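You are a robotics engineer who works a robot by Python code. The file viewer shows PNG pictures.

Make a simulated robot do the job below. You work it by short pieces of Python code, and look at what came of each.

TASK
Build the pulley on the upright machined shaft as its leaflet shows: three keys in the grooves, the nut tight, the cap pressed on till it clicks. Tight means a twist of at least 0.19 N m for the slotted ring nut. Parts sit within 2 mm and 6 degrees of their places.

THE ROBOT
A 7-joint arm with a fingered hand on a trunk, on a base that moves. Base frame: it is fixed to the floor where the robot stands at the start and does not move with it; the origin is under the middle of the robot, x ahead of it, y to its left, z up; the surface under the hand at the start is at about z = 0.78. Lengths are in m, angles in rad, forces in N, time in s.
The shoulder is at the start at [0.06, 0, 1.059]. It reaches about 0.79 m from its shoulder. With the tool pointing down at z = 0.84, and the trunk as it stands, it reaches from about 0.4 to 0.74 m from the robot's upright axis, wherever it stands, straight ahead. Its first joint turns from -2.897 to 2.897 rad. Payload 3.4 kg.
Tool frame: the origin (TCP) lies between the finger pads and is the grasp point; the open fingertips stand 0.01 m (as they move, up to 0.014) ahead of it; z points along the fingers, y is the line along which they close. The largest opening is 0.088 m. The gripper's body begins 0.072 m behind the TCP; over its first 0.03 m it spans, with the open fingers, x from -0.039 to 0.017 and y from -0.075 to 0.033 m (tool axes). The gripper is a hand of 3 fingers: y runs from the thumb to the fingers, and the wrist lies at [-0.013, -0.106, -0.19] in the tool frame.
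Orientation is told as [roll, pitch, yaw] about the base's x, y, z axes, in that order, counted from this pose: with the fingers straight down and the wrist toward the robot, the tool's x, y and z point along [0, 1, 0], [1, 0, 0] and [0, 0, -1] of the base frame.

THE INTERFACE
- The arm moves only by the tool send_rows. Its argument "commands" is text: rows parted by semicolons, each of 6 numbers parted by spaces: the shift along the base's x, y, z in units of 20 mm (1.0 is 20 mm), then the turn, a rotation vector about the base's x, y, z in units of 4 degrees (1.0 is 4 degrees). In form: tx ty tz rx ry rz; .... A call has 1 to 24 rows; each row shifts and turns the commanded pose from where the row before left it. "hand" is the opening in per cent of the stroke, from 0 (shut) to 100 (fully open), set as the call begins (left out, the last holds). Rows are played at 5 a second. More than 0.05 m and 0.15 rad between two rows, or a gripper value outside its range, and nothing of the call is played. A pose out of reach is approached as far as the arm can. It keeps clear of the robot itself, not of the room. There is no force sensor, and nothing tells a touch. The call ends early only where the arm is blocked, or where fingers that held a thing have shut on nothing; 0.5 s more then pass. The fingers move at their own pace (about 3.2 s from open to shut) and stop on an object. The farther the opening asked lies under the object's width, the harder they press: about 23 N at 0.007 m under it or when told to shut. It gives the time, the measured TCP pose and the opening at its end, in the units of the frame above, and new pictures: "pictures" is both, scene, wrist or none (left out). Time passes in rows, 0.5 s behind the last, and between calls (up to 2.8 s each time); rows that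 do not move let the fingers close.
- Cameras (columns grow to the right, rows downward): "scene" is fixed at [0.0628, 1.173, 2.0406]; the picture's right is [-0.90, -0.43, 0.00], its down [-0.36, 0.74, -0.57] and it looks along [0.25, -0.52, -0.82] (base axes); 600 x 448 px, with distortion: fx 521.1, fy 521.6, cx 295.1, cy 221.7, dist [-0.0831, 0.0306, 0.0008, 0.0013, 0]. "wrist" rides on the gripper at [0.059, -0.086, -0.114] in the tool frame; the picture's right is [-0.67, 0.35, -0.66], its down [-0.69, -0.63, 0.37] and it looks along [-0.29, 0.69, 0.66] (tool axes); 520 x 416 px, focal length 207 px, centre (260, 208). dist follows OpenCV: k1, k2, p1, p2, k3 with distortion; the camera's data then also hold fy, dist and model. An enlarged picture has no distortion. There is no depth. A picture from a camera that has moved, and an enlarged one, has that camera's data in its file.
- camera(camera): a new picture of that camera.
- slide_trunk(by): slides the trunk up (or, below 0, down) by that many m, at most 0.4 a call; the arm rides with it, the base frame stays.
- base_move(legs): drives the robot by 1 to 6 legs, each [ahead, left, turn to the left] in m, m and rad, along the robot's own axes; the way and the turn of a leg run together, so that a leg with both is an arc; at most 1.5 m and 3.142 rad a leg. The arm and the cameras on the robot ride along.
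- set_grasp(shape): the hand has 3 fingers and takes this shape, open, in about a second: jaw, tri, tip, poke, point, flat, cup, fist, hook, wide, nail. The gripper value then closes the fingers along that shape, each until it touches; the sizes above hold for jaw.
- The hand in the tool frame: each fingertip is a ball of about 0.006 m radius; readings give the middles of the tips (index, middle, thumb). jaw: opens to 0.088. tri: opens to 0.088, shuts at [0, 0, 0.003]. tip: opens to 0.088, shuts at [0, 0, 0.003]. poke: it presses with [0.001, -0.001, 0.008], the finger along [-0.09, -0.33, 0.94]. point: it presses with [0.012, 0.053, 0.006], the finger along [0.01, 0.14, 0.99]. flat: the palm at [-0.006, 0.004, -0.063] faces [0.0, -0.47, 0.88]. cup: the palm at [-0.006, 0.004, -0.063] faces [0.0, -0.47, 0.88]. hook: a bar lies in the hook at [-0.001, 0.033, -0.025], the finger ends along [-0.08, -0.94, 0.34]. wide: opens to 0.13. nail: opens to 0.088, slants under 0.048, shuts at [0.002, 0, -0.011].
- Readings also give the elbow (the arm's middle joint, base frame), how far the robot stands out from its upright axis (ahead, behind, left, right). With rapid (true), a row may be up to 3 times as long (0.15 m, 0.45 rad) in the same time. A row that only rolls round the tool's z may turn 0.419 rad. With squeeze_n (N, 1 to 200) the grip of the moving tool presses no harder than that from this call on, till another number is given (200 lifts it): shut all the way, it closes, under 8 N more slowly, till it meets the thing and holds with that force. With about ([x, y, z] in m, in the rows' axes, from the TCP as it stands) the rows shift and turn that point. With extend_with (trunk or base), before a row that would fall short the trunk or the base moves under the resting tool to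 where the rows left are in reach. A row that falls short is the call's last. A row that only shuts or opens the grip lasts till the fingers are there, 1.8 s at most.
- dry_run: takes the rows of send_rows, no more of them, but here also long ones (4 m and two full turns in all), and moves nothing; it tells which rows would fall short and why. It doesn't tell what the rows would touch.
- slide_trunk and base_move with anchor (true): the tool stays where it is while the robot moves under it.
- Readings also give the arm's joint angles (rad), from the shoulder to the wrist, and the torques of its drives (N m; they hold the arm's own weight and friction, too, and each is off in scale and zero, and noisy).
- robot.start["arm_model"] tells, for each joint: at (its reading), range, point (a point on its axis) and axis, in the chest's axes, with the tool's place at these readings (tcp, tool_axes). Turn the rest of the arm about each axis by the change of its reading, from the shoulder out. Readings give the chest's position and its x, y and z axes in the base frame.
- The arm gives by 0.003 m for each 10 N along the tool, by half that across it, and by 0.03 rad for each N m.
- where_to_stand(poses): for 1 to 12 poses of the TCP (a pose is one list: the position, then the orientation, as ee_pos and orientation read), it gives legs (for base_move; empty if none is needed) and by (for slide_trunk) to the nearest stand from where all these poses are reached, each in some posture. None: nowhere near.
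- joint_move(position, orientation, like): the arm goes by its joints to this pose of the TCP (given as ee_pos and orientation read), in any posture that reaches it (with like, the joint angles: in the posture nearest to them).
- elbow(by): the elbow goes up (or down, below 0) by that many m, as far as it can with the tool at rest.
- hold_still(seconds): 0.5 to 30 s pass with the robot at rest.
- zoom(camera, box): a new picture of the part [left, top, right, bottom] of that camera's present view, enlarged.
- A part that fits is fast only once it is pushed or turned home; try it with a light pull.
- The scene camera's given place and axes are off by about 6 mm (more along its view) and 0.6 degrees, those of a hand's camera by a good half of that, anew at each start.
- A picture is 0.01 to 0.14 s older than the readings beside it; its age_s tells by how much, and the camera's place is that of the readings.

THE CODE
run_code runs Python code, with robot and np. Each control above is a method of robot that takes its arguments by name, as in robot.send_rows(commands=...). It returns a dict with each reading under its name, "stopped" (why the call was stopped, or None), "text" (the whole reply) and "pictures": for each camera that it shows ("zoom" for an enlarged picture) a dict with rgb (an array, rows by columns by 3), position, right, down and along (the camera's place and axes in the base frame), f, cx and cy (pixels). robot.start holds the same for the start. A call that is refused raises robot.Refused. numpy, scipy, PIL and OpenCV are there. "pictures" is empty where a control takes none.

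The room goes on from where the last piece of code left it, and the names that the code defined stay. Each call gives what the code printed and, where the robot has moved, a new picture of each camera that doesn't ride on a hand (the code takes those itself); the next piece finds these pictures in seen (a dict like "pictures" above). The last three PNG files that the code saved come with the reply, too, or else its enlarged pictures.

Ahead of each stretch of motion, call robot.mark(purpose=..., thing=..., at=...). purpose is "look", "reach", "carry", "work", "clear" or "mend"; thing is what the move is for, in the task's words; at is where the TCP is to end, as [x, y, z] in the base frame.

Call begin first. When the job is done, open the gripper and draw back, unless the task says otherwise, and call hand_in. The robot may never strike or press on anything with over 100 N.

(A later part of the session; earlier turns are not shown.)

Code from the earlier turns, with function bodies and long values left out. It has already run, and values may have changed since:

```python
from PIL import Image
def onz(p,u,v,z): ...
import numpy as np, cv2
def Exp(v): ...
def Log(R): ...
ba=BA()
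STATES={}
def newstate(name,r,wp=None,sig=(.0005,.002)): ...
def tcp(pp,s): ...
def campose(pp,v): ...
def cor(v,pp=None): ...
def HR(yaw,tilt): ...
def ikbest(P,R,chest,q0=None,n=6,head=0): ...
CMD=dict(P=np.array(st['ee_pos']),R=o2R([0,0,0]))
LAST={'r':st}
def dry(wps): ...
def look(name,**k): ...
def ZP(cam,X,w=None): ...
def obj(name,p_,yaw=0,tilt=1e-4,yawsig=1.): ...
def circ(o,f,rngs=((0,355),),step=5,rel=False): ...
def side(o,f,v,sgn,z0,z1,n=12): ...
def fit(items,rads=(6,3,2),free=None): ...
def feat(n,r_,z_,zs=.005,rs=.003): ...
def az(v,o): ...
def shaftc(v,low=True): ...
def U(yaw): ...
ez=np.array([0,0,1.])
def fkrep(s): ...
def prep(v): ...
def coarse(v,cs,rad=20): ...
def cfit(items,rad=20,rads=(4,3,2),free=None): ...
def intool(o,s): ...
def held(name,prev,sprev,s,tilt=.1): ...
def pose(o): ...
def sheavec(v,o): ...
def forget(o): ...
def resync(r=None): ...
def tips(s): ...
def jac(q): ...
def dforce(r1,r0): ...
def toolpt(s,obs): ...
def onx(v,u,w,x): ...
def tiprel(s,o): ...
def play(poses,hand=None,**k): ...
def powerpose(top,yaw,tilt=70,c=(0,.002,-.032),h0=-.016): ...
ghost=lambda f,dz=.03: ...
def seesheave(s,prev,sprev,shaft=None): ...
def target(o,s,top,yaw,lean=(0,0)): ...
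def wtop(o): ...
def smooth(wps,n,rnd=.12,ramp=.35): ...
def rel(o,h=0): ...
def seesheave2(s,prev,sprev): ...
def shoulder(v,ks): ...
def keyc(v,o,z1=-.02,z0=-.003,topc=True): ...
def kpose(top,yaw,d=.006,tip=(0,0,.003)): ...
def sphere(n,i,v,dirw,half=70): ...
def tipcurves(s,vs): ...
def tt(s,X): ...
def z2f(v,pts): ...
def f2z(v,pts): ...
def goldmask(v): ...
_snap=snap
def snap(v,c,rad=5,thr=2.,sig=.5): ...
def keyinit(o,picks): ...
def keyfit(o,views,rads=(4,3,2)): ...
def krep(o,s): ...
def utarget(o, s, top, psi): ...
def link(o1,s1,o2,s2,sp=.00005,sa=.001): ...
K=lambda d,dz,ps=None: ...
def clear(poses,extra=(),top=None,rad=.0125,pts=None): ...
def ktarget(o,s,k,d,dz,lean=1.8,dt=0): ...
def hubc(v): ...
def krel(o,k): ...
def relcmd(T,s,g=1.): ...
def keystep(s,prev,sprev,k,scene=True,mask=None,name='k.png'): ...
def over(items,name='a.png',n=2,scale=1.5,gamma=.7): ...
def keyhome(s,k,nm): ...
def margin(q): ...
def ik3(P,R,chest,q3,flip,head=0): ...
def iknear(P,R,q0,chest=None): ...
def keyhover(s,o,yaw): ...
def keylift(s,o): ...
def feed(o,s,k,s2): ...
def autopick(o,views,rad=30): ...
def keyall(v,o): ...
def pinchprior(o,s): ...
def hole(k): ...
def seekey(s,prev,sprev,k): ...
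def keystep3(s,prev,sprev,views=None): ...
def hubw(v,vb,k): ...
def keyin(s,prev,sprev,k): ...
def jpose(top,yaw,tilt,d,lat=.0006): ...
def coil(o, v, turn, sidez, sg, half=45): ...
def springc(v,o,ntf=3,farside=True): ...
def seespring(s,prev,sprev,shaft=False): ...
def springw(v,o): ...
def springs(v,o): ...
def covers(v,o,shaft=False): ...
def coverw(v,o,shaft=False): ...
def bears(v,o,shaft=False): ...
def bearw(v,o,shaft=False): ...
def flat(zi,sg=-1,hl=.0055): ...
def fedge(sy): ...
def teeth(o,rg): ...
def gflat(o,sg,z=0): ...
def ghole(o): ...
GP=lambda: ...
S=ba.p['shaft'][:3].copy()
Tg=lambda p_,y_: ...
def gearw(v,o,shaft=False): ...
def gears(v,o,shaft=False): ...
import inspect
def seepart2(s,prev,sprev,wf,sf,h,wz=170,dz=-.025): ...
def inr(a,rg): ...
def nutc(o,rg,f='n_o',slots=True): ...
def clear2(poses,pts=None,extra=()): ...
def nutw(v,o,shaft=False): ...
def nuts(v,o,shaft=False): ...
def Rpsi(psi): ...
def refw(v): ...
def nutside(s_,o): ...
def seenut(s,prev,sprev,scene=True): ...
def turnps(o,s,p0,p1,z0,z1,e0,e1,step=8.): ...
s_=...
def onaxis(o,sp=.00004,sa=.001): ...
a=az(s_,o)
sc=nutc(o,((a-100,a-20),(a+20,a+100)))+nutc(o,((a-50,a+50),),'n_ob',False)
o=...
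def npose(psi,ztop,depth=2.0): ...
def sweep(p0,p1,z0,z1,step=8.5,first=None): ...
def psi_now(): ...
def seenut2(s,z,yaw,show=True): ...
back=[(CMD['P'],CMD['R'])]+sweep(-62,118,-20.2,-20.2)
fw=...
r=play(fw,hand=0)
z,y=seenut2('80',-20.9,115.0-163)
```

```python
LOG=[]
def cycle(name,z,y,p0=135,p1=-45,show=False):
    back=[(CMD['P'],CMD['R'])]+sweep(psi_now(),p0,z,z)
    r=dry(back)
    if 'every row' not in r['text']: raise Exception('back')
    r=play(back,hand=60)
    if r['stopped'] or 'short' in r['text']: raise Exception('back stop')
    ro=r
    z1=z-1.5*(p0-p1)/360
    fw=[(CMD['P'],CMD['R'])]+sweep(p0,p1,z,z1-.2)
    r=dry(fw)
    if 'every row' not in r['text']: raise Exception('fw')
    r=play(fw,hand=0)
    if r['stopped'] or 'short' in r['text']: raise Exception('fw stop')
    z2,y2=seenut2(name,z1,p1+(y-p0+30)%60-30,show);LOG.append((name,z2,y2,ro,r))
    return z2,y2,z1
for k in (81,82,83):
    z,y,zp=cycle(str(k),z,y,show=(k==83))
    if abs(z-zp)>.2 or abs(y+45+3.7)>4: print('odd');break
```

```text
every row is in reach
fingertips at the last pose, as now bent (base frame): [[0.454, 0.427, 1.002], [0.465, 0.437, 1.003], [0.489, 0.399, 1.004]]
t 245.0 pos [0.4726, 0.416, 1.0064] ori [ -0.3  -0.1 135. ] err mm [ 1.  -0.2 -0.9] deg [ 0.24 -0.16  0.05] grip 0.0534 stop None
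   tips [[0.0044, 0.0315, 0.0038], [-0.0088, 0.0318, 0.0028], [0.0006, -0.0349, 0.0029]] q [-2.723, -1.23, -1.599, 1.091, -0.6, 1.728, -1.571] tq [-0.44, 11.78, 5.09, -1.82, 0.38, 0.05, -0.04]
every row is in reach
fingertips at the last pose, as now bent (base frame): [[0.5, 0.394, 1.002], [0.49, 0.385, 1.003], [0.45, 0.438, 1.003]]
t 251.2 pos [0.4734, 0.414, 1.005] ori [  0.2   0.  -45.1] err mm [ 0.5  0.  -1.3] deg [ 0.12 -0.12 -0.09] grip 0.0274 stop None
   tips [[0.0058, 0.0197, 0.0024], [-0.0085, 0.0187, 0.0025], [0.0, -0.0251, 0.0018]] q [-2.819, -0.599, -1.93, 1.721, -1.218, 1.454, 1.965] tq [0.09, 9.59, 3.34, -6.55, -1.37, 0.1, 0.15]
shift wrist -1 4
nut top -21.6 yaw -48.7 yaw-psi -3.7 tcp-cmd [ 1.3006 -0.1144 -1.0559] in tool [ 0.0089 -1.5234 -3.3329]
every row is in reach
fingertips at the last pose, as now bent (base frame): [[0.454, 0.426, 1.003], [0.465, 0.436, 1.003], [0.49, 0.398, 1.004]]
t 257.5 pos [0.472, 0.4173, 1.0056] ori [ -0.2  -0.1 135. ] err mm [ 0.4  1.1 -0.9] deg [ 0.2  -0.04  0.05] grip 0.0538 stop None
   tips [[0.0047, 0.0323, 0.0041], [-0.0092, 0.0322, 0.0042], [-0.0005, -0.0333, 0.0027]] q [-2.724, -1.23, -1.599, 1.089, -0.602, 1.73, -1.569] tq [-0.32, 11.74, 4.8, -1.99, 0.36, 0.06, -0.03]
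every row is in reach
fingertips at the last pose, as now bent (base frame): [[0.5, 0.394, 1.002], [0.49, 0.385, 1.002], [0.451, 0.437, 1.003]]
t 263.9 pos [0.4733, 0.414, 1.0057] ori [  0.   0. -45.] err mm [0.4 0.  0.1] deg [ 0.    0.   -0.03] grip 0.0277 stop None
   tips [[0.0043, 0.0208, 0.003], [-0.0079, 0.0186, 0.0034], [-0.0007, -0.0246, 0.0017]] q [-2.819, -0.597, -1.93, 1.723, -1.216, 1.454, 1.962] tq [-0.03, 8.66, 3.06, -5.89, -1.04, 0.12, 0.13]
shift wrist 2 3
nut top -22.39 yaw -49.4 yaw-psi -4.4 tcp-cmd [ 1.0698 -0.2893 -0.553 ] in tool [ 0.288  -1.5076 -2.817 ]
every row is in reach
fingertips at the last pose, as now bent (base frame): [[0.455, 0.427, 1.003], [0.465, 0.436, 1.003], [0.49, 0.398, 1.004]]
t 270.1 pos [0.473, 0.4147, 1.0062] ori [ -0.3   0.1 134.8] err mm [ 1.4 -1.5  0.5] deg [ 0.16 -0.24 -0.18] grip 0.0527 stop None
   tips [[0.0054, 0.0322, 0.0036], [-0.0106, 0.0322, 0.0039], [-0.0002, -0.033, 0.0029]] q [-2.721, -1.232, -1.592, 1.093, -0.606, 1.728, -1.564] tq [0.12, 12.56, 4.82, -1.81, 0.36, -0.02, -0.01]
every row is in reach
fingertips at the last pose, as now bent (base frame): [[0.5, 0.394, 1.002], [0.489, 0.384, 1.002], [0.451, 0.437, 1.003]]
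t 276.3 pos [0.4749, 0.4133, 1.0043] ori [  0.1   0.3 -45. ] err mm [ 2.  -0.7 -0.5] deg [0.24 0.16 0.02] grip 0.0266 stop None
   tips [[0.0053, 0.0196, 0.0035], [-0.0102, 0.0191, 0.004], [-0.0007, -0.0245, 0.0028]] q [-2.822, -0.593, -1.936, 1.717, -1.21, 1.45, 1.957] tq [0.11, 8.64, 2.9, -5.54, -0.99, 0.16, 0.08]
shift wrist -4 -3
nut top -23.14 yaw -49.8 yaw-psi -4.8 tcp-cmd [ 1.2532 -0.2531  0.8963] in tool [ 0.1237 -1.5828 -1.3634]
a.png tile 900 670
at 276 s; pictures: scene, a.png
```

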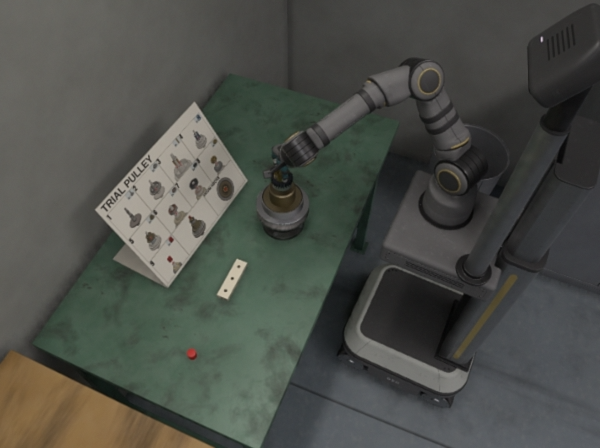

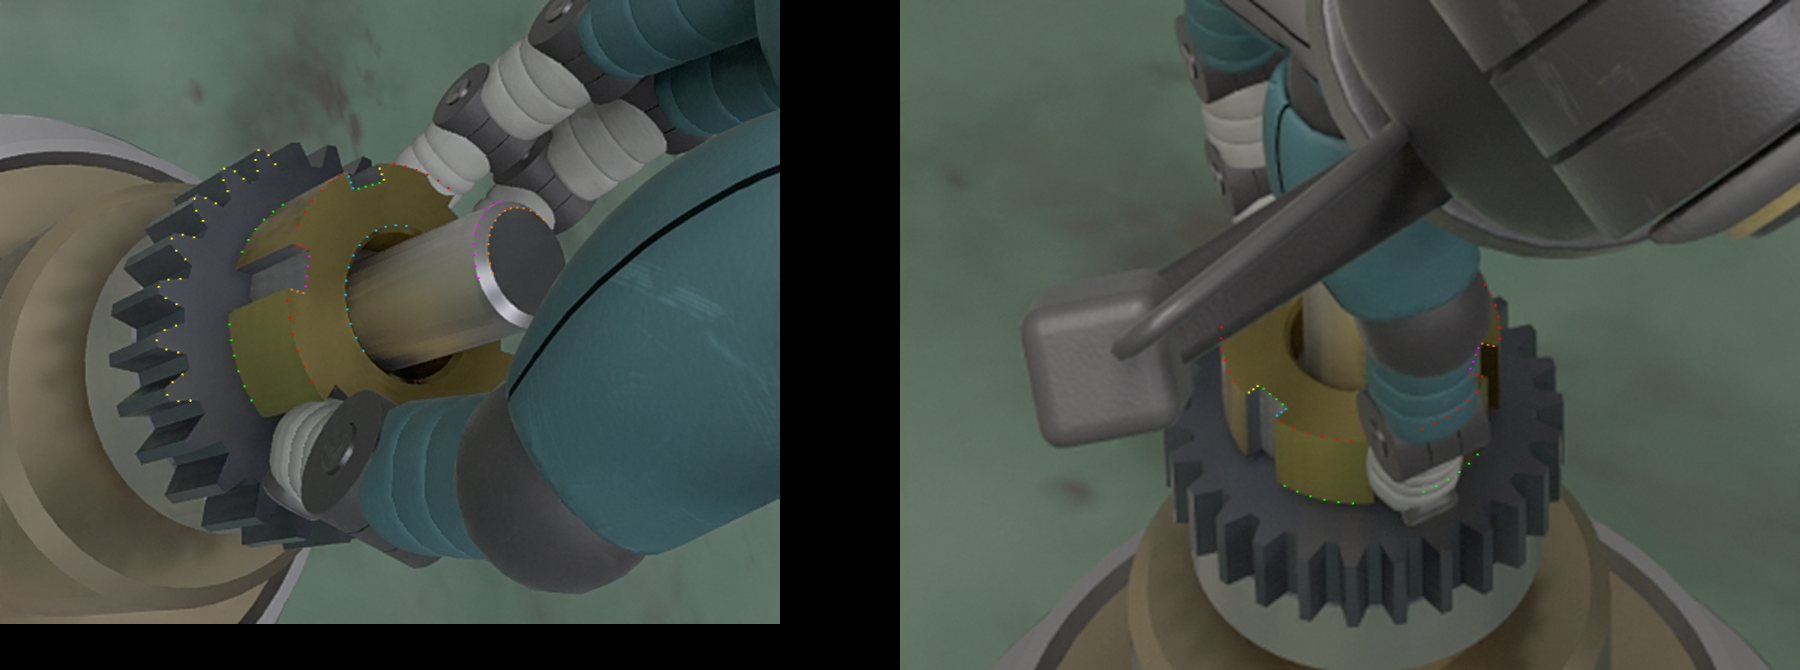

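```python
for k in (84,85,86):
    z,y,zp=cycle(str(k),z,y,show=(k==86))
    if abs(z-zp)>.2 or abs(y+45+4.5)>3: print('odd');break
```

```text
every row is in reach
fingertips at the last pose, as now bent (base frame): [[0.455, 0.427, 1.003], [0.466, 0.436, 1.002], [0.49, 0.398, 1.003]]
t 282.7 pos [0.4723, 0.4158, 1.0063] ori [ -0.3   0.  134.8] err mm [ 0.7 -0.4  1.3] deg [ 0.2  -0.2  -0.18] grip 0.0545 stop None
   tips [[0.0039, 0.0324, 0.0046], [-0.0091, 0.0328, 0.0025], [0.0002, -0.0338, 0.0022]] q [-2.728, -1.215, -1.621, 1.086, -0.579, 1.723, -1.578] tq [0.41, 11.82, 4.98, -1.68, 0.38, -0.09, 0.02]
every row is in reach
fingertips at the last pose, as now bent (base frame): [[0.5, 0.394, 1.002], [0.491, 0.384, 1.003], [0.45, 0.438, 1.003]]
t 289.0 pos [0.4726, 0.4143, 1.0052] ori [ -0.1  -0.1 -45.2] err mm [-0.3  0.3  1.2] deg [-0.16  0.   -0.21] grip 0.027 stop None
   tips [[0.0045, 0.0207, 0.0029], [-0.0095, 0.0197, 0.003], [0.0, -0.0241, 0.002]] q [-2.824, -0.595, -1.936, 1.721, -1.213, 1.456, 1.963] tq [0.14, 9.05, 3.14, -6.23, -1.27, -0.03, 0.16]
shift wrist -2 4
nut top -23.89 yaw -51.2 yaw-psi -6.2 tcp-cmd [ 0.339  -0.2741  1.3641] in tool [ 0.8059 -0.9602 -0.9028]
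every row is in reach
fingertips at the last pose, as now bent (base frame): [[0.454, 0.427, 1.003], [0.466, 0.436, 1.003], [0.489, 0.399, 1.004]]
t 295.2 pos [0.4725, 0.4146, 1.0061] ori [  0.1   0.1 135. ] err mm [ 0.9 -1.6  1.9] deg [-0.12  0.04  0.05] grip 0.0536 stop None
   tips [[0.0052, 0.0311, 0.0037], [-0.0092, 0.0321, 0.0026], [0.0002, -0.0332, 0.0035]] q [-2.731, -1.234, -1.597, 1.079, -0.607, 1.737, -1.569] tq [0.36, 11.61, 4.75, -1.51, 0.37, -0.08, -0.01]
every row is in reach
fingertips at the last pose, as now bent (base frame): [[0.5, 0.394, 1.002], [0.49, 0.385, 1.003], [0.451, 0.437, 1.003]]
t 301.5 pos [0.4712, 0.4136, 1.0055] ori [  0.1   0.1 -44.9] err mm [-1.7 -0.4  2.2] deg [0.16 0.   0.14] grip 0.0271 stop None
   tips [[0.0036, 0.0206, 0.0035], [-0.0101, 0.02, 0.0033], [0.0003, -0.0232, 0.002]] q [-2.812, -0.6, -1.92, 1.724, -1.22, 1.457, 1.965] tq [0.41, 8.86, 3.13, -5.98, -1.16, 0.2, 0.1]
shift wrist 6 8
nut top -24.67 yaw -52.3 yaw-psi -7.3 tcp-cmd [0.0028 0.1941 1.752 ] in tool [ 0.6716 -0.4453 -0.5286]
every row is in reach
fingertips at the last pose, as now bent (base frame): [[0.455, 0.428, 1.003], [0.465, 0.437, 1.003], [0.489, 0.4, 1.004]]
t 307.6 pos [0.4742, 0.415, 1.0057] ori [ -0.2   0.1 135.2] err mm [ 2.6 -1.2  2.2] deg [ 0.12 -0.2   0.16] grip 0.0536 stop None
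   tips [[0.0043, 0.0324, 0.0043], [-0.0088, 0.0324, 0.0034], [0.0001, -0.033, 0.0024]] q [-2.731, -1.225, -1.613, 1.079, -0.595, 1.731, -1.581] tq [-0.25, 11.89, 4.88, -1.8, 0.38, 0.05, -0.01]
every row is in reach
fingertips at the last pose, as now bent (base frame): [[0.5, 0.394, 1.002], [0.49, 0.385, 1.003], [0.451, 0.437, 1.003]]
t 314.4 pos [0.4745, 0.4138, 1.0057] ori [ -0.2   0.1 -44.6] err mm [ 1.6 -0.2  3.2] deg [-0.04  0.2   0.37] grip 0.0254 stop None
   tips [[0.0057, 0.021, 0.0027], [-0.0094, 0.0202, 0.003], [-0.0014, -0.0235, 0.0026]] q [-2.819, -0.595, -1.929, 1.719, -1.213, 1.456, 1.951] tq [0.77, 10.53, 4.11, -7.0, -1.16, 0.1, 0.31]
shift wrist 2 -6
nut top -25.36 yaw -45.3 yaw-psi -0.3 tcp-cmd [0.6668 0.1494 2.5111] in tool [ 0.2533 -0.9139  0.137 ]
a.png tile 900 670
odd
at 314 s; pictures: scene, a.png
```

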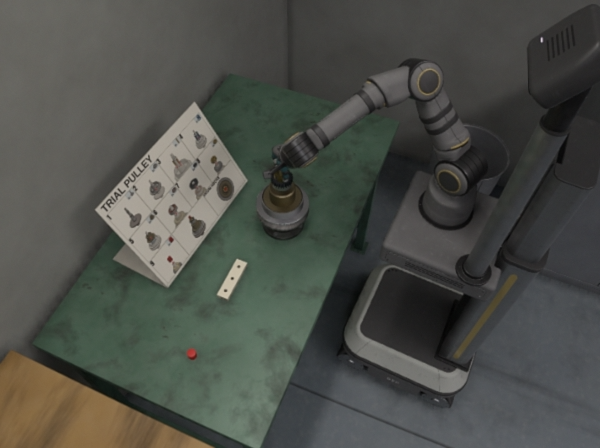

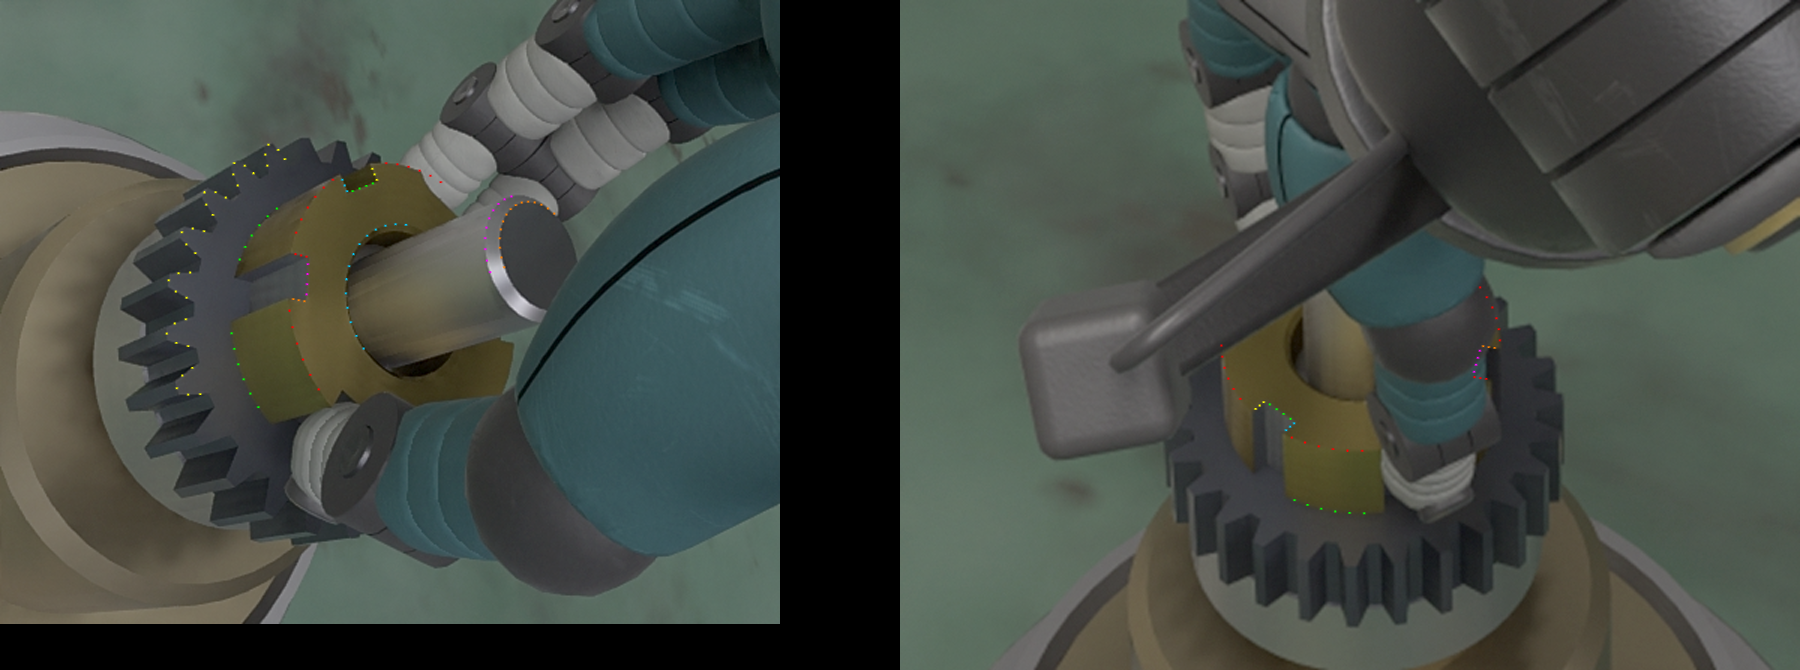

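```python
rc=robot.camera(camera='wrist');print(rc.keys());print(rc['text'][:600])
def wrench(r1,tq0):
    J=jac(np.array(r1['joint angles']));d=np.array(r1['joint torques'])-tq0;w=1/np.array([.25,.4,.25,.2,.08,.07,.03])
    A=np.r_[J*w[:,None],np.diag(1/np.array([50,50,50,.08,.08,5]))];b=np.r_[d*w,np.zeros(6)]
    x=np.linalg.lstsq(A,b,rcond=None)[0];return np.round(-x,3),np.round(np.sqrt(np.diag(np.linalg.inv(A.T@A))),3)
tq0=np.mean([l[4]['joint torques'] for l in LOG[:5]],0)
for l in LOG: print(l[0],wrench(l[4],tq0))
print(np.round(jac(np.array(LAST['r']['joint angles'])),3))
v=ZP('wrist',S+[0,0,-.036]+.02*U(az(STATES['86']['W'],'nu86')-30),70)
s_=ZP('scene',S+[0,0,-.036],34)
over([(v,[]),(s_,[])],scale=1.6)
```

```text
dict_keys(['stopped', 'text', 'taken', 'pictures'])
taken
81 (array([-0.327, -0.171, -1.599,  0.002,  0.   ,  0.004]), array([0.508, 0.414, 0.604, 0.075, 0.073, 0.057]))
82 (array([ 0.322, -0.161,  0.488,  0.007, -0.005,  0.028]), array([0.508, 0.414, 0.604, 0.075, 0.073, 0.057]))
83 (array([ 0.558,  0.253,  1.163,  0.004,  0.008, -0.023]), array([0.508, 0.413, 0.603, 0.075, 0.073, 0.057]))
84 (array([-0.773, -0.376,  0.024, -0.002,  0.001,  0.01 ]), array([0.507, 0.414, 0.603, 0.075, 0.073, 0.057]))
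85 (array([ 0.216,  0.456, -0.072, -0.011, -0.004, -0.019]), array([0.508, 0.414, 0.605, 0.075, 0.073, 0.057]))
86 (array([ 0.376, -0.605, -3.402, -0.1  , -0.049,  0.185]), array([0.507, 0.414, 0.603, 0.075, 0.073, 0.057]))
[[ 0.166 -0.414 -0.    -0.     0.001 -1.   ]
 [ 0.05  -0.017  0.34  -0.317 -0.948 -0.001]
 [-0.128  0.37   0.162  0.532 -0.178  0.828]
 [-0.248 -0.029 -0.263 -0.624  0.578  0.526]
 [-0.176  0.066 -0.1    0.487  0.814 -0.316]
 [-0.085 -0.197  0.03  -0.791  0.257 -0.556]
 [ 0.028  0.014  0.008  0.424 -0.424 -0.8  ]]
a.png tile 960 715
at 314 s; pictures: a.png
```

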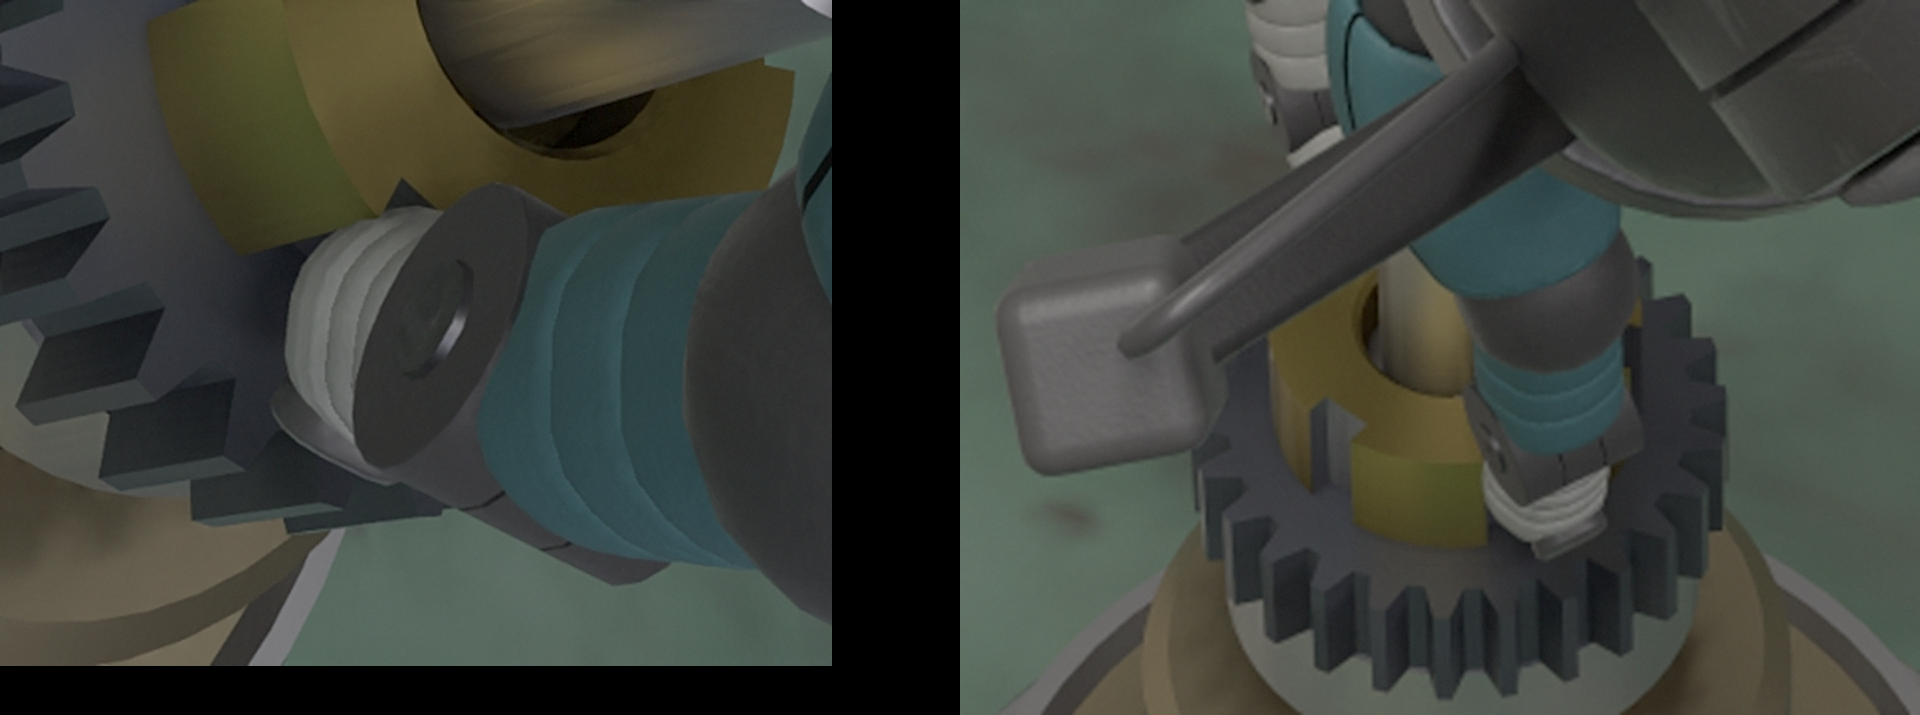

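```python
P1=npose(-52,-26.1);print((P1[0]-CMD['P'])*1000)
ps=[((CMD['P']+P1[0])/2,HR(-48.5,0)),P1]
r=dry(ps+[npose(-56,-26.1),npose(-60,-26.1),npose(-64,-26.1)])
r=dry(ps)
if 'every row' in r['text']:
    r=play(ps);print(wrench(r,tq0))
    z,y=seenut2('87',-25.38,-48)
```

```text
[-0.0306 -0.139  -0.4807]
every row is in reach
fingertips at the last pose, as now bent (base frame): [[0.488, 0.396, 1.003], [0.474, 0.391, 1.003], [0.462, 0.434, 1.004]]
every row is in reach
fingertips at the last pose, as now bent (base frame): [[0.491, 0.4, 1.003], [0.479, 0.392, 1.003], [0.457, 0.431, 1.004]]
t 315.2 pos [0.4744, 0.4133, 1.0057] ori [  0.1   0.  -51.5] err mm [ 1.6 -0.6  3.7] deg [ 0.07 -0.09  0.49] grip 0.0253 stop None
   tips [[0.0057, 0.021, 0.0027], [-0.0089, 0.0204, 0.003], [-0.0014, -0.0235, 0.0026]] q [-2.854, -0.665, -1.916, 1.665, -1.237, 1.566, 2.056] tq [0.68, 10.32, 3.2, -6.8, -1.54, 0.25, 0.43]
(array([-0.962,  0.004, -2.32 ,  0.004,  0.04 ,  0.296]), array([0.488, 0.418, 0.591, 0.075, 0.073, 0.057]))
shift wrist 1 -6
nut top -25.38 yaw -51.2 yaw-psi 0.8 tcp-cmd [ 0.5243 -0.2529  3.2126] in tool [ 0.6348 -1.2281  0.3831]
a.png tile 900 670
at 315 s; pictures: scene, a.png
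```

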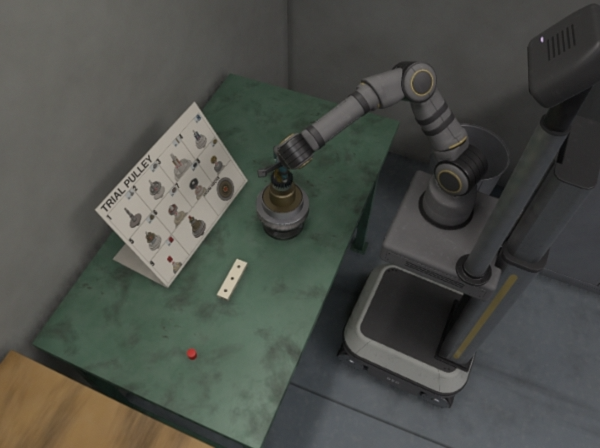

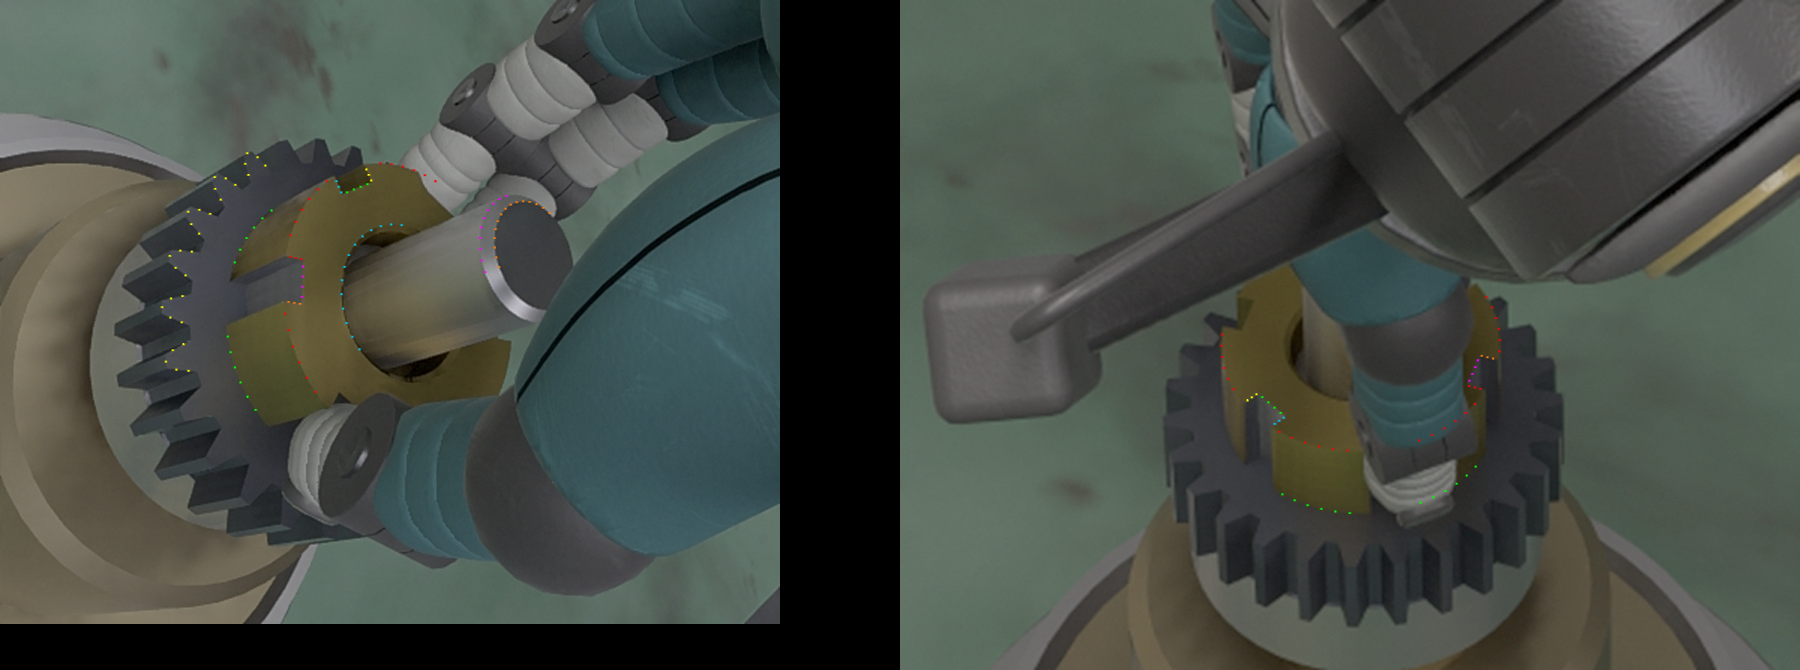

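```python
ps=[(CMD['P'],HR(-54.3,0)),(CMD['P'],HR(-56.5,0))]
r=play(ps);print(wrench(r,tq0));r_tight=r
z,y=seenut2('88',-25.4,-54.5)
vc=ZP('scene',np.array([.4945,.875,.793]),34)
Image.fromarray(vc['rgb']).resize((1200,896),Image.LANCZOS).save('b.png')
```

```text
t 316.0 pos [0.4736, 0.4134, 1.0055] ori [ -0.2   0.1 -55.9] err mm [ 0.8 -0.5  3.5] deg [-0.    0.21  0.58] grip 0.0253 stop None
   tips [[0.0057, 0.021, 0.0027], [-0.0089, 0.0204, 0.003], [-0.0014, -0.0235, 0.0026]] q [-2.855, -0.759, -1.847, 1.621, -1.297, 1.684, 2.124] tq [1.02, 10.51, 3.54, -6.38, -1.5, 0.42, 0.48]
(array([-0.093,  0.374, -2.584, -0.002,  0.087,  0.351]), array([0.474, 0.426, 0.587, 0.074, 0.072, 0.057]))
shift wrist 0 -3
nut top -25.38 yaw -55.1 yaw-psi 1.4 tcp-cmd [ 0.2916 -0.4729  3.1679] in tool [ 0.8575 -1.3239  0.3463]
a.png tile 900 670
at 316 s; pictures: scene, a.png, b.png
```

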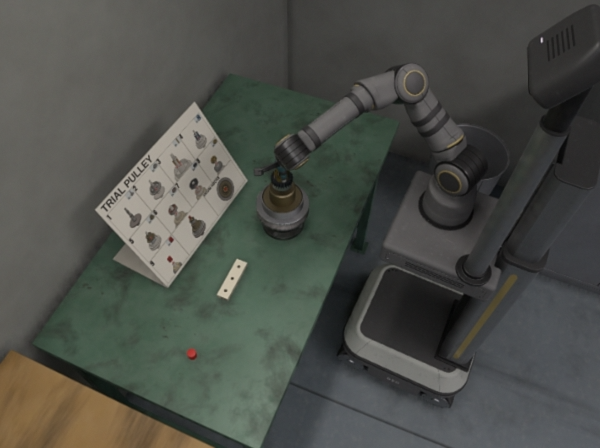

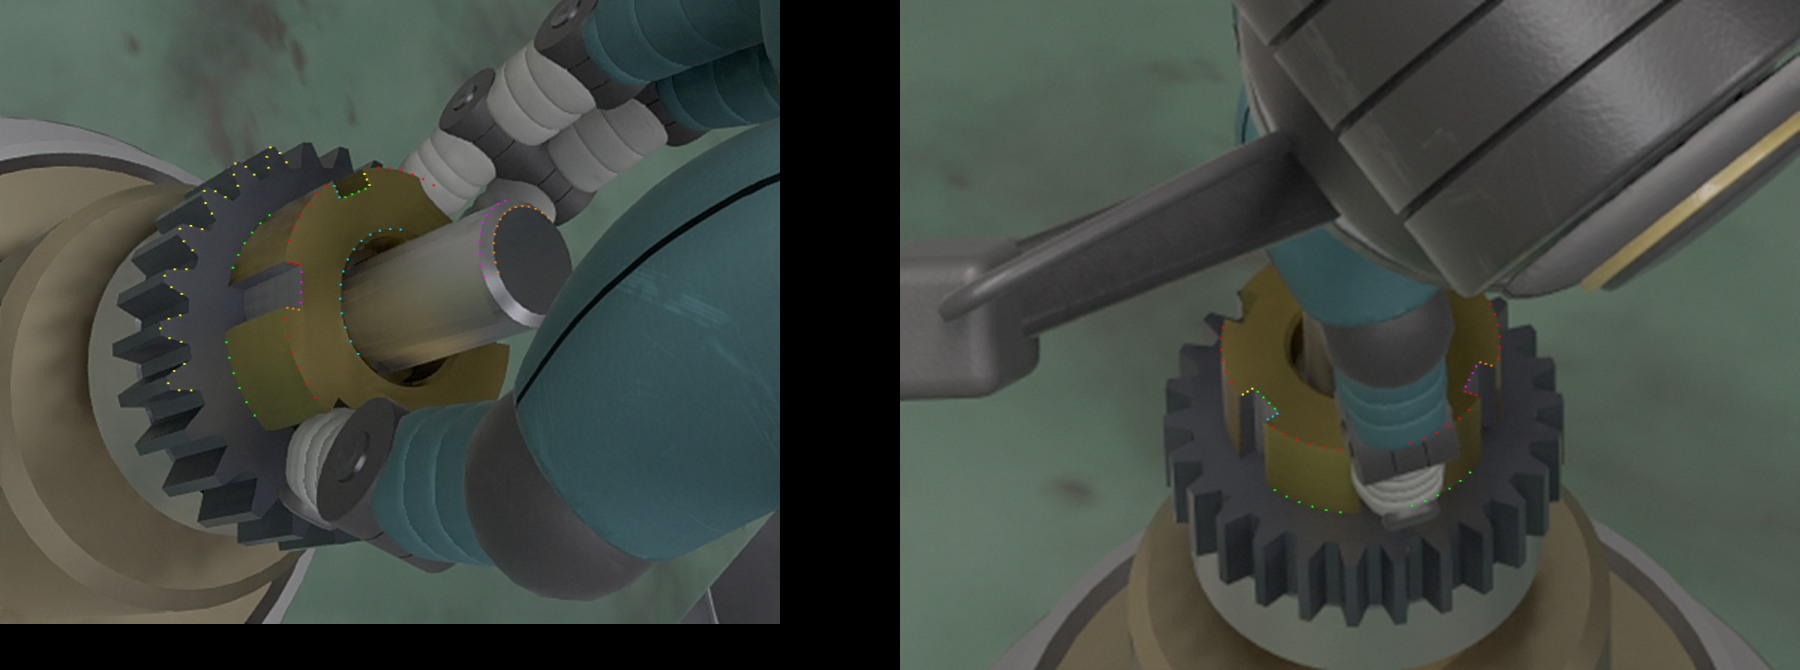

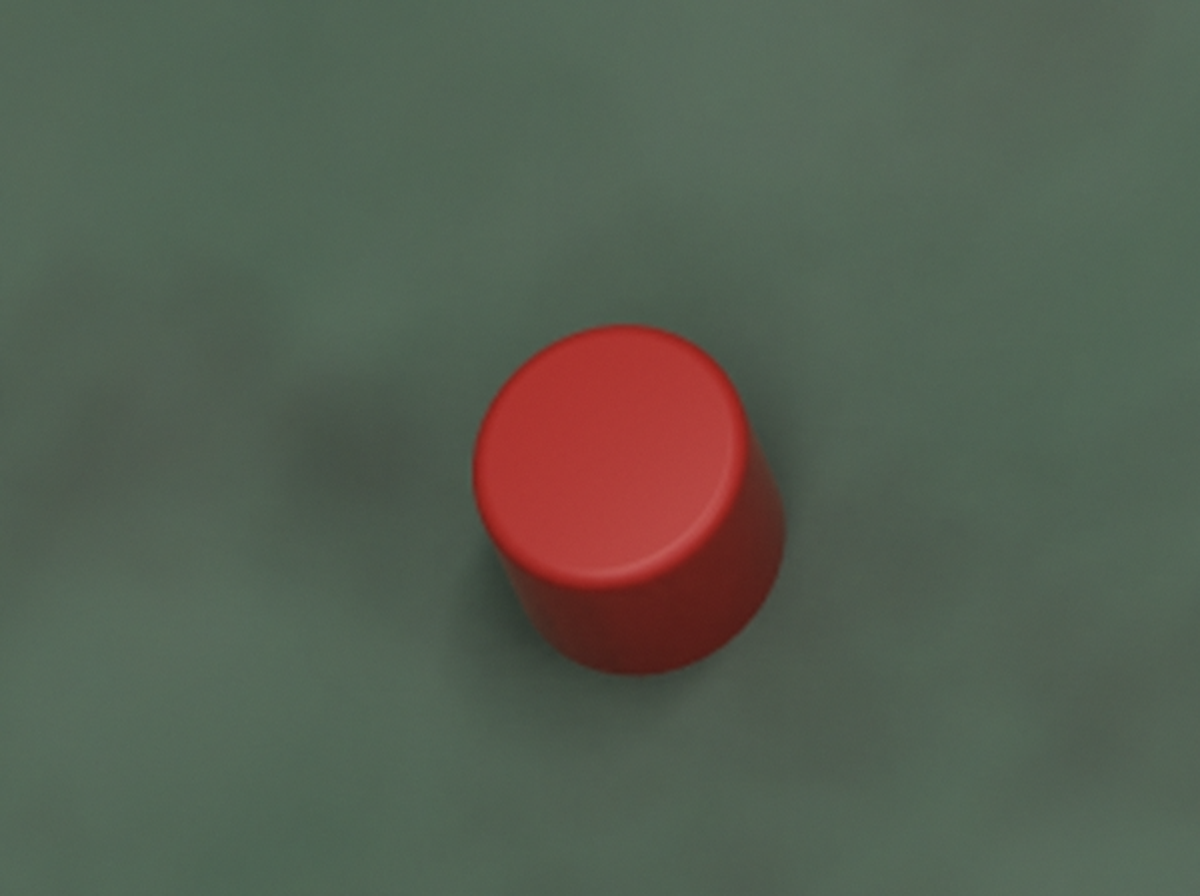

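```python
c0=onz(cor(vc),611/2,457/2,.8042);print(c0)
obj('ca88',c0+[0,0,.001]);feat('k_b',11,-25,.004);feat('k_t',10.85,-.5,.0002,.001)
print([k for k in ba.p if k.startswith('k_')])
ba.obs('ca88 z',lambda pp:np.array([(pp['ca88'][2]+pp['k_b'][1]-.7802)/.0003]),['ca88','k_b'],0)
o='ca88';a=az(vc,o)
def capc(v,o,b=(-80,80),t=(95,265),sd=(1,-1),zz=(-.004,-.021)):
    a=az(v,o);return ([circ(o,'k_b',((a+b[0],a+b[1]),),8)] if b else [])+([circ(o,'k_t',((a+t[0],a+t[1]),),8)] if t else [])+[side(o,'k_b',v,s,*zz) for s in sd]
it=[(vc,capc(vc,o))];fit(it,(10,6,4,3,2))
print(ba.p[o],ba.p['k_b']*1000,ba.p['k_t']*1000)
over(it,n=1,scale=1.6)
C=ba.p[o][:3].copy()
for by in (.40,.45,.5,.55,.6):
    for psi in (0,20,40):
        ch=np.array([0,by,1.059])
        m1,q1=ikbest(C-.008*ez,HR(psi,0),ch,LAST['r']['joint angles'],n=2);m2,q2=ikbest(S+.02*ez,HR(psi,0),ch,LAST['r']['joint angles'],n=2)
        print(by,psi,round(m1,2),None if q1 is None else np.round(q1,2),round(m2,2),None if q2 is None else np.round(q2,2))
```

```text
[0.4909 0.8777 0.8042]
['k_top', 'k_r', 'k_hole', 'k_bot', 'k_end', 'k_b', 'k_t']
code92:9: RuntimeWarning: invalid value encountered in sqrt
  d,a=pp['s_fl'][:2];M=Exp([0,0,a]);y=sy*np.sqrt(pp['s_12'][0]**2-d*d);return M@[-d,y,-.045],M@[-d,y,-.052]
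[nan nan nan nan nan nan] [nan nan] [nan nan]
a.png tile 960 715
Traceback (most recent call last):
  File "code127", line 15, in <module>
    m1,q1=ikbest(C-.008*ez,HR(psi,0),ch,LAST['r']['joint angles'],n=2);m2,q2=ikbest(S+.02*ez,HR(psi,0),ch,LAST['r']['joint angles'],n=2)
          ~~~~~~^^^^^^^^^^^^^^^^^^^^^^^^^^^^^^^^^^^^^^^^^^^^^^^^^^^^^^
  File "code8", line 26, in ikbest
    s=least_squares(f,q,bounds=(RG[:,0],RG[:,1]),max_nfev=50)
ValueError: Residuals are not finite in the initial point.
at 316 s; pictures: a.png
```

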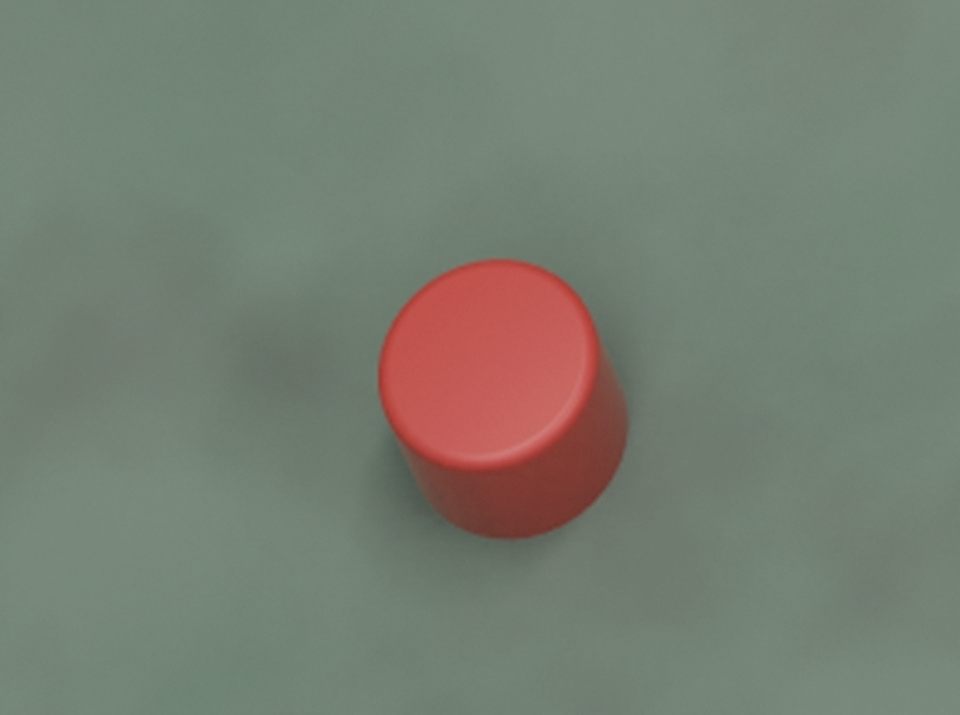

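```python
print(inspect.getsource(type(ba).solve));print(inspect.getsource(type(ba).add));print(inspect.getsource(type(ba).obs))
print(ba.__dict__.keys());print(sum(np.isnan(x).any() for x in ba.p.values()),len(ba.p))
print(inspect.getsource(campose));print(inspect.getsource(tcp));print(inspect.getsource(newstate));print(S)
```

```text
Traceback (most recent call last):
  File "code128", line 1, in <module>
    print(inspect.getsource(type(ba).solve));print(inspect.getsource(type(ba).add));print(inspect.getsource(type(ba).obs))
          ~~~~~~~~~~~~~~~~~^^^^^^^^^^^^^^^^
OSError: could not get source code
at 316 s; pictures: none, as the robot has not moved
```

```python
print(ba.__dict__.keys());print(sum(np.isnan(x).any() for x in ba.p.values()),len(ba.p),len(ba.res))
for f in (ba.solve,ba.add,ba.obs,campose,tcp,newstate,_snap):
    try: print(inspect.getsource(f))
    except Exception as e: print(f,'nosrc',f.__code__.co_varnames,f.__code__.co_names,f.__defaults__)
print(S)
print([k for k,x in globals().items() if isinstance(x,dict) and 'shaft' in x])
print(list(ba.p)[:30])
```

```text
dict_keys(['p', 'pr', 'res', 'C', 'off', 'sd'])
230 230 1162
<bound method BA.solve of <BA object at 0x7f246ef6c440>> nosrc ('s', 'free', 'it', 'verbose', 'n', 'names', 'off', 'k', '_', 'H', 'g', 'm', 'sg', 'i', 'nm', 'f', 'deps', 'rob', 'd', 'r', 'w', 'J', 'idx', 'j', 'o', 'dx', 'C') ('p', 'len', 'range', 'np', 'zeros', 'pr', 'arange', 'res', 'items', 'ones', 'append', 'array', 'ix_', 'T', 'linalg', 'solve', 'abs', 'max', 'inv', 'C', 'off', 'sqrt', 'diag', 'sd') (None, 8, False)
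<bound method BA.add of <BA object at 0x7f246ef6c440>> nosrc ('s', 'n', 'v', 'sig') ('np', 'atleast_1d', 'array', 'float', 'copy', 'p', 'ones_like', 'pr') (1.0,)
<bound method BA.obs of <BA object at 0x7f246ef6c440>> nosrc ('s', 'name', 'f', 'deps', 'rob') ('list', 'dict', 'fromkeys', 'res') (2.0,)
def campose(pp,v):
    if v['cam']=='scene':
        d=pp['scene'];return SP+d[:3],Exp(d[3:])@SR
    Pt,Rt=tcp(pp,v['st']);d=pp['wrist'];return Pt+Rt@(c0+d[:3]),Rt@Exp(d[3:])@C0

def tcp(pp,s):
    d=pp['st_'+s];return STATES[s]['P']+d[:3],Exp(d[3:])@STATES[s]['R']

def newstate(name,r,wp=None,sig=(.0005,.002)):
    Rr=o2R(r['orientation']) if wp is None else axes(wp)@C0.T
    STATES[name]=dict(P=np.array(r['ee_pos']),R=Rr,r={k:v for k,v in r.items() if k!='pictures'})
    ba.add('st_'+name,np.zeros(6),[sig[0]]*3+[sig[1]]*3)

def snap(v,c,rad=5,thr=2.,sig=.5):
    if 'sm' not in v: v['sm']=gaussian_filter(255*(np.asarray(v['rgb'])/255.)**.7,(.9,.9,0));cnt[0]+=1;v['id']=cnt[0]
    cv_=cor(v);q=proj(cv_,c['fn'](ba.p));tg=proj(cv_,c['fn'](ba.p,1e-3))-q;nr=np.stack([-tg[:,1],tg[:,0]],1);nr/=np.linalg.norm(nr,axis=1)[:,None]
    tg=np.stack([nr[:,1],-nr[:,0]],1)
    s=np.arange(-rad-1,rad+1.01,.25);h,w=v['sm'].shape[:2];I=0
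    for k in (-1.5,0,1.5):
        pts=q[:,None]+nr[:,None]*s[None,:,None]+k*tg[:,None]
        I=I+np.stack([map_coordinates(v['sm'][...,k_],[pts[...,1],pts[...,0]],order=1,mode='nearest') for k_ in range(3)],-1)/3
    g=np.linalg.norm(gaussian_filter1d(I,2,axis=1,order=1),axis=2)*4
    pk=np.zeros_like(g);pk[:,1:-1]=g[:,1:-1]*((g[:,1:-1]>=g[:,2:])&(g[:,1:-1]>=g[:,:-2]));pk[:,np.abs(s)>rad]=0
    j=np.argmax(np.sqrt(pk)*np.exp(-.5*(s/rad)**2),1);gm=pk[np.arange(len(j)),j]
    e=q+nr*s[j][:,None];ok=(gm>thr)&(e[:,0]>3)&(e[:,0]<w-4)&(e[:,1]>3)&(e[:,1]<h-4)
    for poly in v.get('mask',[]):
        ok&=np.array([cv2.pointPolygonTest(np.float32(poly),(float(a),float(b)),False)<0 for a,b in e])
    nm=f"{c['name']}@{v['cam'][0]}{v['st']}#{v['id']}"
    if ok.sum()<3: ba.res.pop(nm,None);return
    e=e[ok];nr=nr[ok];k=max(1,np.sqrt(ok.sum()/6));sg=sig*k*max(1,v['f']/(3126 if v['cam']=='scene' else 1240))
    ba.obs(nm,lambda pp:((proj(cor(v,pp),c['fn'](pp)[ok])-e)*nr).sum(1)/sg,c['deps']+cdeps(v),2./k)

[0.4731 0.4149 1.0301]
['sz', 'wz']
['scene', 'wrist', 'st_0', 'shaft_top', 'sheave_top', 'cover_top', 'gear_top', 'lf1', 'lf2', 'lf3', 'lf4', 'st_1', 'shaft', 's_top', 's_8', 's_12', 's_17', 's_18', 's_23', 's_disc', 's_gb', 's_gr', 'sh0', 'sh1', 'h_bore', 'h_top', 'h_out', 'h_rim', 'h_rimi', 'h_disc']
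at 316 s; pictures: none, as the robot has not moved
```

```python
cap0=c0.copy();c0=np.array([0.059,-0.086,-0.114])
for k_ in [n for n,x in ba.res.items() if 'ca88' in x[1] and n!='ca88 z']: ba.res.pop(k_)
for n in ba.p: ba.p[n]=np.array(ba.pr[n][0],float).copy()
import time;t0=time.time()
sv=dict(ba.res)
for n,(f,d,rb) in sv.items(): ba.res[n]=(f,d,0)
ba.solve(None,it=4);ba.res.update(sv);ba.solve(None,it=10)
print(time.time()-t0,ba.p['shaft'],ba.p['wrist'],ba.p['scene'])
rel('ge71',.014);rel('nu88',.014)
print({k:np.round(x*1000,2) for k,x in ba.p.items() if k[:2] in('s_','n_')})
BK={k:x.copy() for k,x in ba.p.items()}
```

```text
17.279827117919922 [ 0.4731  0.4149  1.0302 -0.      0.      0.063 ] [ 0.0004  0.004   0.     -0.0021 -0.0023 -0.0024] [-0.004   0.0045 -0.0049  0.0032  0.0028  0.0097]
ge71 top-shaft [ -0.12  -0.03 -40.1 ] bottom [ -0.15  -0.06 -54.1 ] lean [0.15 0.13] dyaw 1.43
nu88 top-shaft [  0.01   0.01 -25.38] bottom [  0.     0.01 -39.38] lean [ 0. -0.] dyaw -58.69
{'s_top': array([ 6.77, -0.  ]), 's_8': array([ 7.96, -1.29]), 's_12': array([  12.42, -101.86]), 's_17': array([  16.9, -103. ]), 's_18': array([  17.97, -167.48]), 's_23': array([  23., -169.]), 's_disc': array([  72.72, -178.15]), 's_gb': array([  18.  , -129.88]), 's_gr': array([17.96,  4.25]), 's_fl': array([  9.99,   1.25, -41.95, -54.93]), 'n_o': array([19.96, -0.  ]), 'n_ob': array([ 19.93, -14.09]), 'n_c': array([10.93,  0.  ]), 'n_b': array([10.13, -0.89]), 'n_bb': array([ 10.13, -13.19]), 'n_s': array([17.03,  2.94])}
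at 316 s; pictures: none, as the robot has not moved
```

```python
o='ca88'
it=[(vc,capc(vc,o))];fit(it,(10,6,4,3,2),['ca88','k_b','k_t'])
print(ba.p[o],ba.p['k_b']*1000,ba.p['k_t']*1000)
over(it,n=1,scale=1.6)
CAP=ba.p[o][:3].copy()
for by in (.40,.47,.55):
    for psi in (-10,10,30,50):
        ch=np.array([0,by,1.059])
        m1,q1_=ikbest(CAP-.008*ez,HR(psi,0),ch,LAST['r']['joint angles'],n=1);m2,q2_=ikbest(S+.02*ez,HR(psi,0),ch,LAST['r']['joint angles'],n=1)
        print(by,psi,round(m1,2),None if q1_ is None else np.round(q1_,2),round(m2,2),None if q2_ is None else np.round(q2_,2))
print(robot.where_to_stand(poses=[list(CAP-.008*ez)+[0,0,.7],list(S+.03*ez)+[0,0,.5]])['text'])
z2=robot.zoom(camera='scene',box=[250,180,600,442])['pictures']['zoom'];Image.fromarray(z2['rgb']).resize((1200,896),Image.LANCZOS).save('b.png')
```

```text
[ 0.4926  0.8766  0.8009  0.     -0.      0.    ] [ 11.1025 -20.6915] [11.0764 -0.5108]
a.png tile 960 715
0.4 -10 -1 None 0.51 [-1.18 -0.23 -1.01  2.06 -0.63  0.66  0.7 ]
0.4 10 -1 None 0.52 [-1.38 -0.39 -1.23  2.04 -0.52  0.62  0.21]
0.4 30 -1 None 0.6 [-1.47 -0.38 -1.41  1.96 -0.08  0.67 -0.52]
0.4 50 -1 None 0.74 [-1.69 -0.48 -1.63  1.83  0.02  0.86 -0.93]
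0.47 -10 -1 None 0.52 [-1.43  0.57 -1.89  2.04  0.96  0.79 -0.69]
0.47 10 -1 None 0.57 [-1.34  0.39 -1.81  2.    0.99  0.87 -1.09]
0.47 30 -1 None 0.68 [-1.44 -0.33 -1.61  1.89  0.15  0.76 -0.86]
0.47 50 -1 None 0.83 [-1.64 -0.58 -1.69  1.74 -0.03  0.97 -1.04]
0.55 -10 -1 None 0.61 [-1.33 -0.66 -1.36  1.96 -0.94  0.79  0.48]
0.55 10 -1 None 0.69 [-1.33 -0.4  -1.6   1.87 -0.11  0.68 -0.5 ]
0.55 30 -1 None 0.83 [-1.48 -0.56 -1.71  1.74 -0.08  0.87 -0.86]
0.55 50 -1 None 0.76 [-1.64 -0.7  -1.78  1.56 -0.11  1.12 -1.15]
legs: [[0.15, 0.15, 0.0]]
by: 0.0
at 316 s; pictures: scene, a.png, b.png
```

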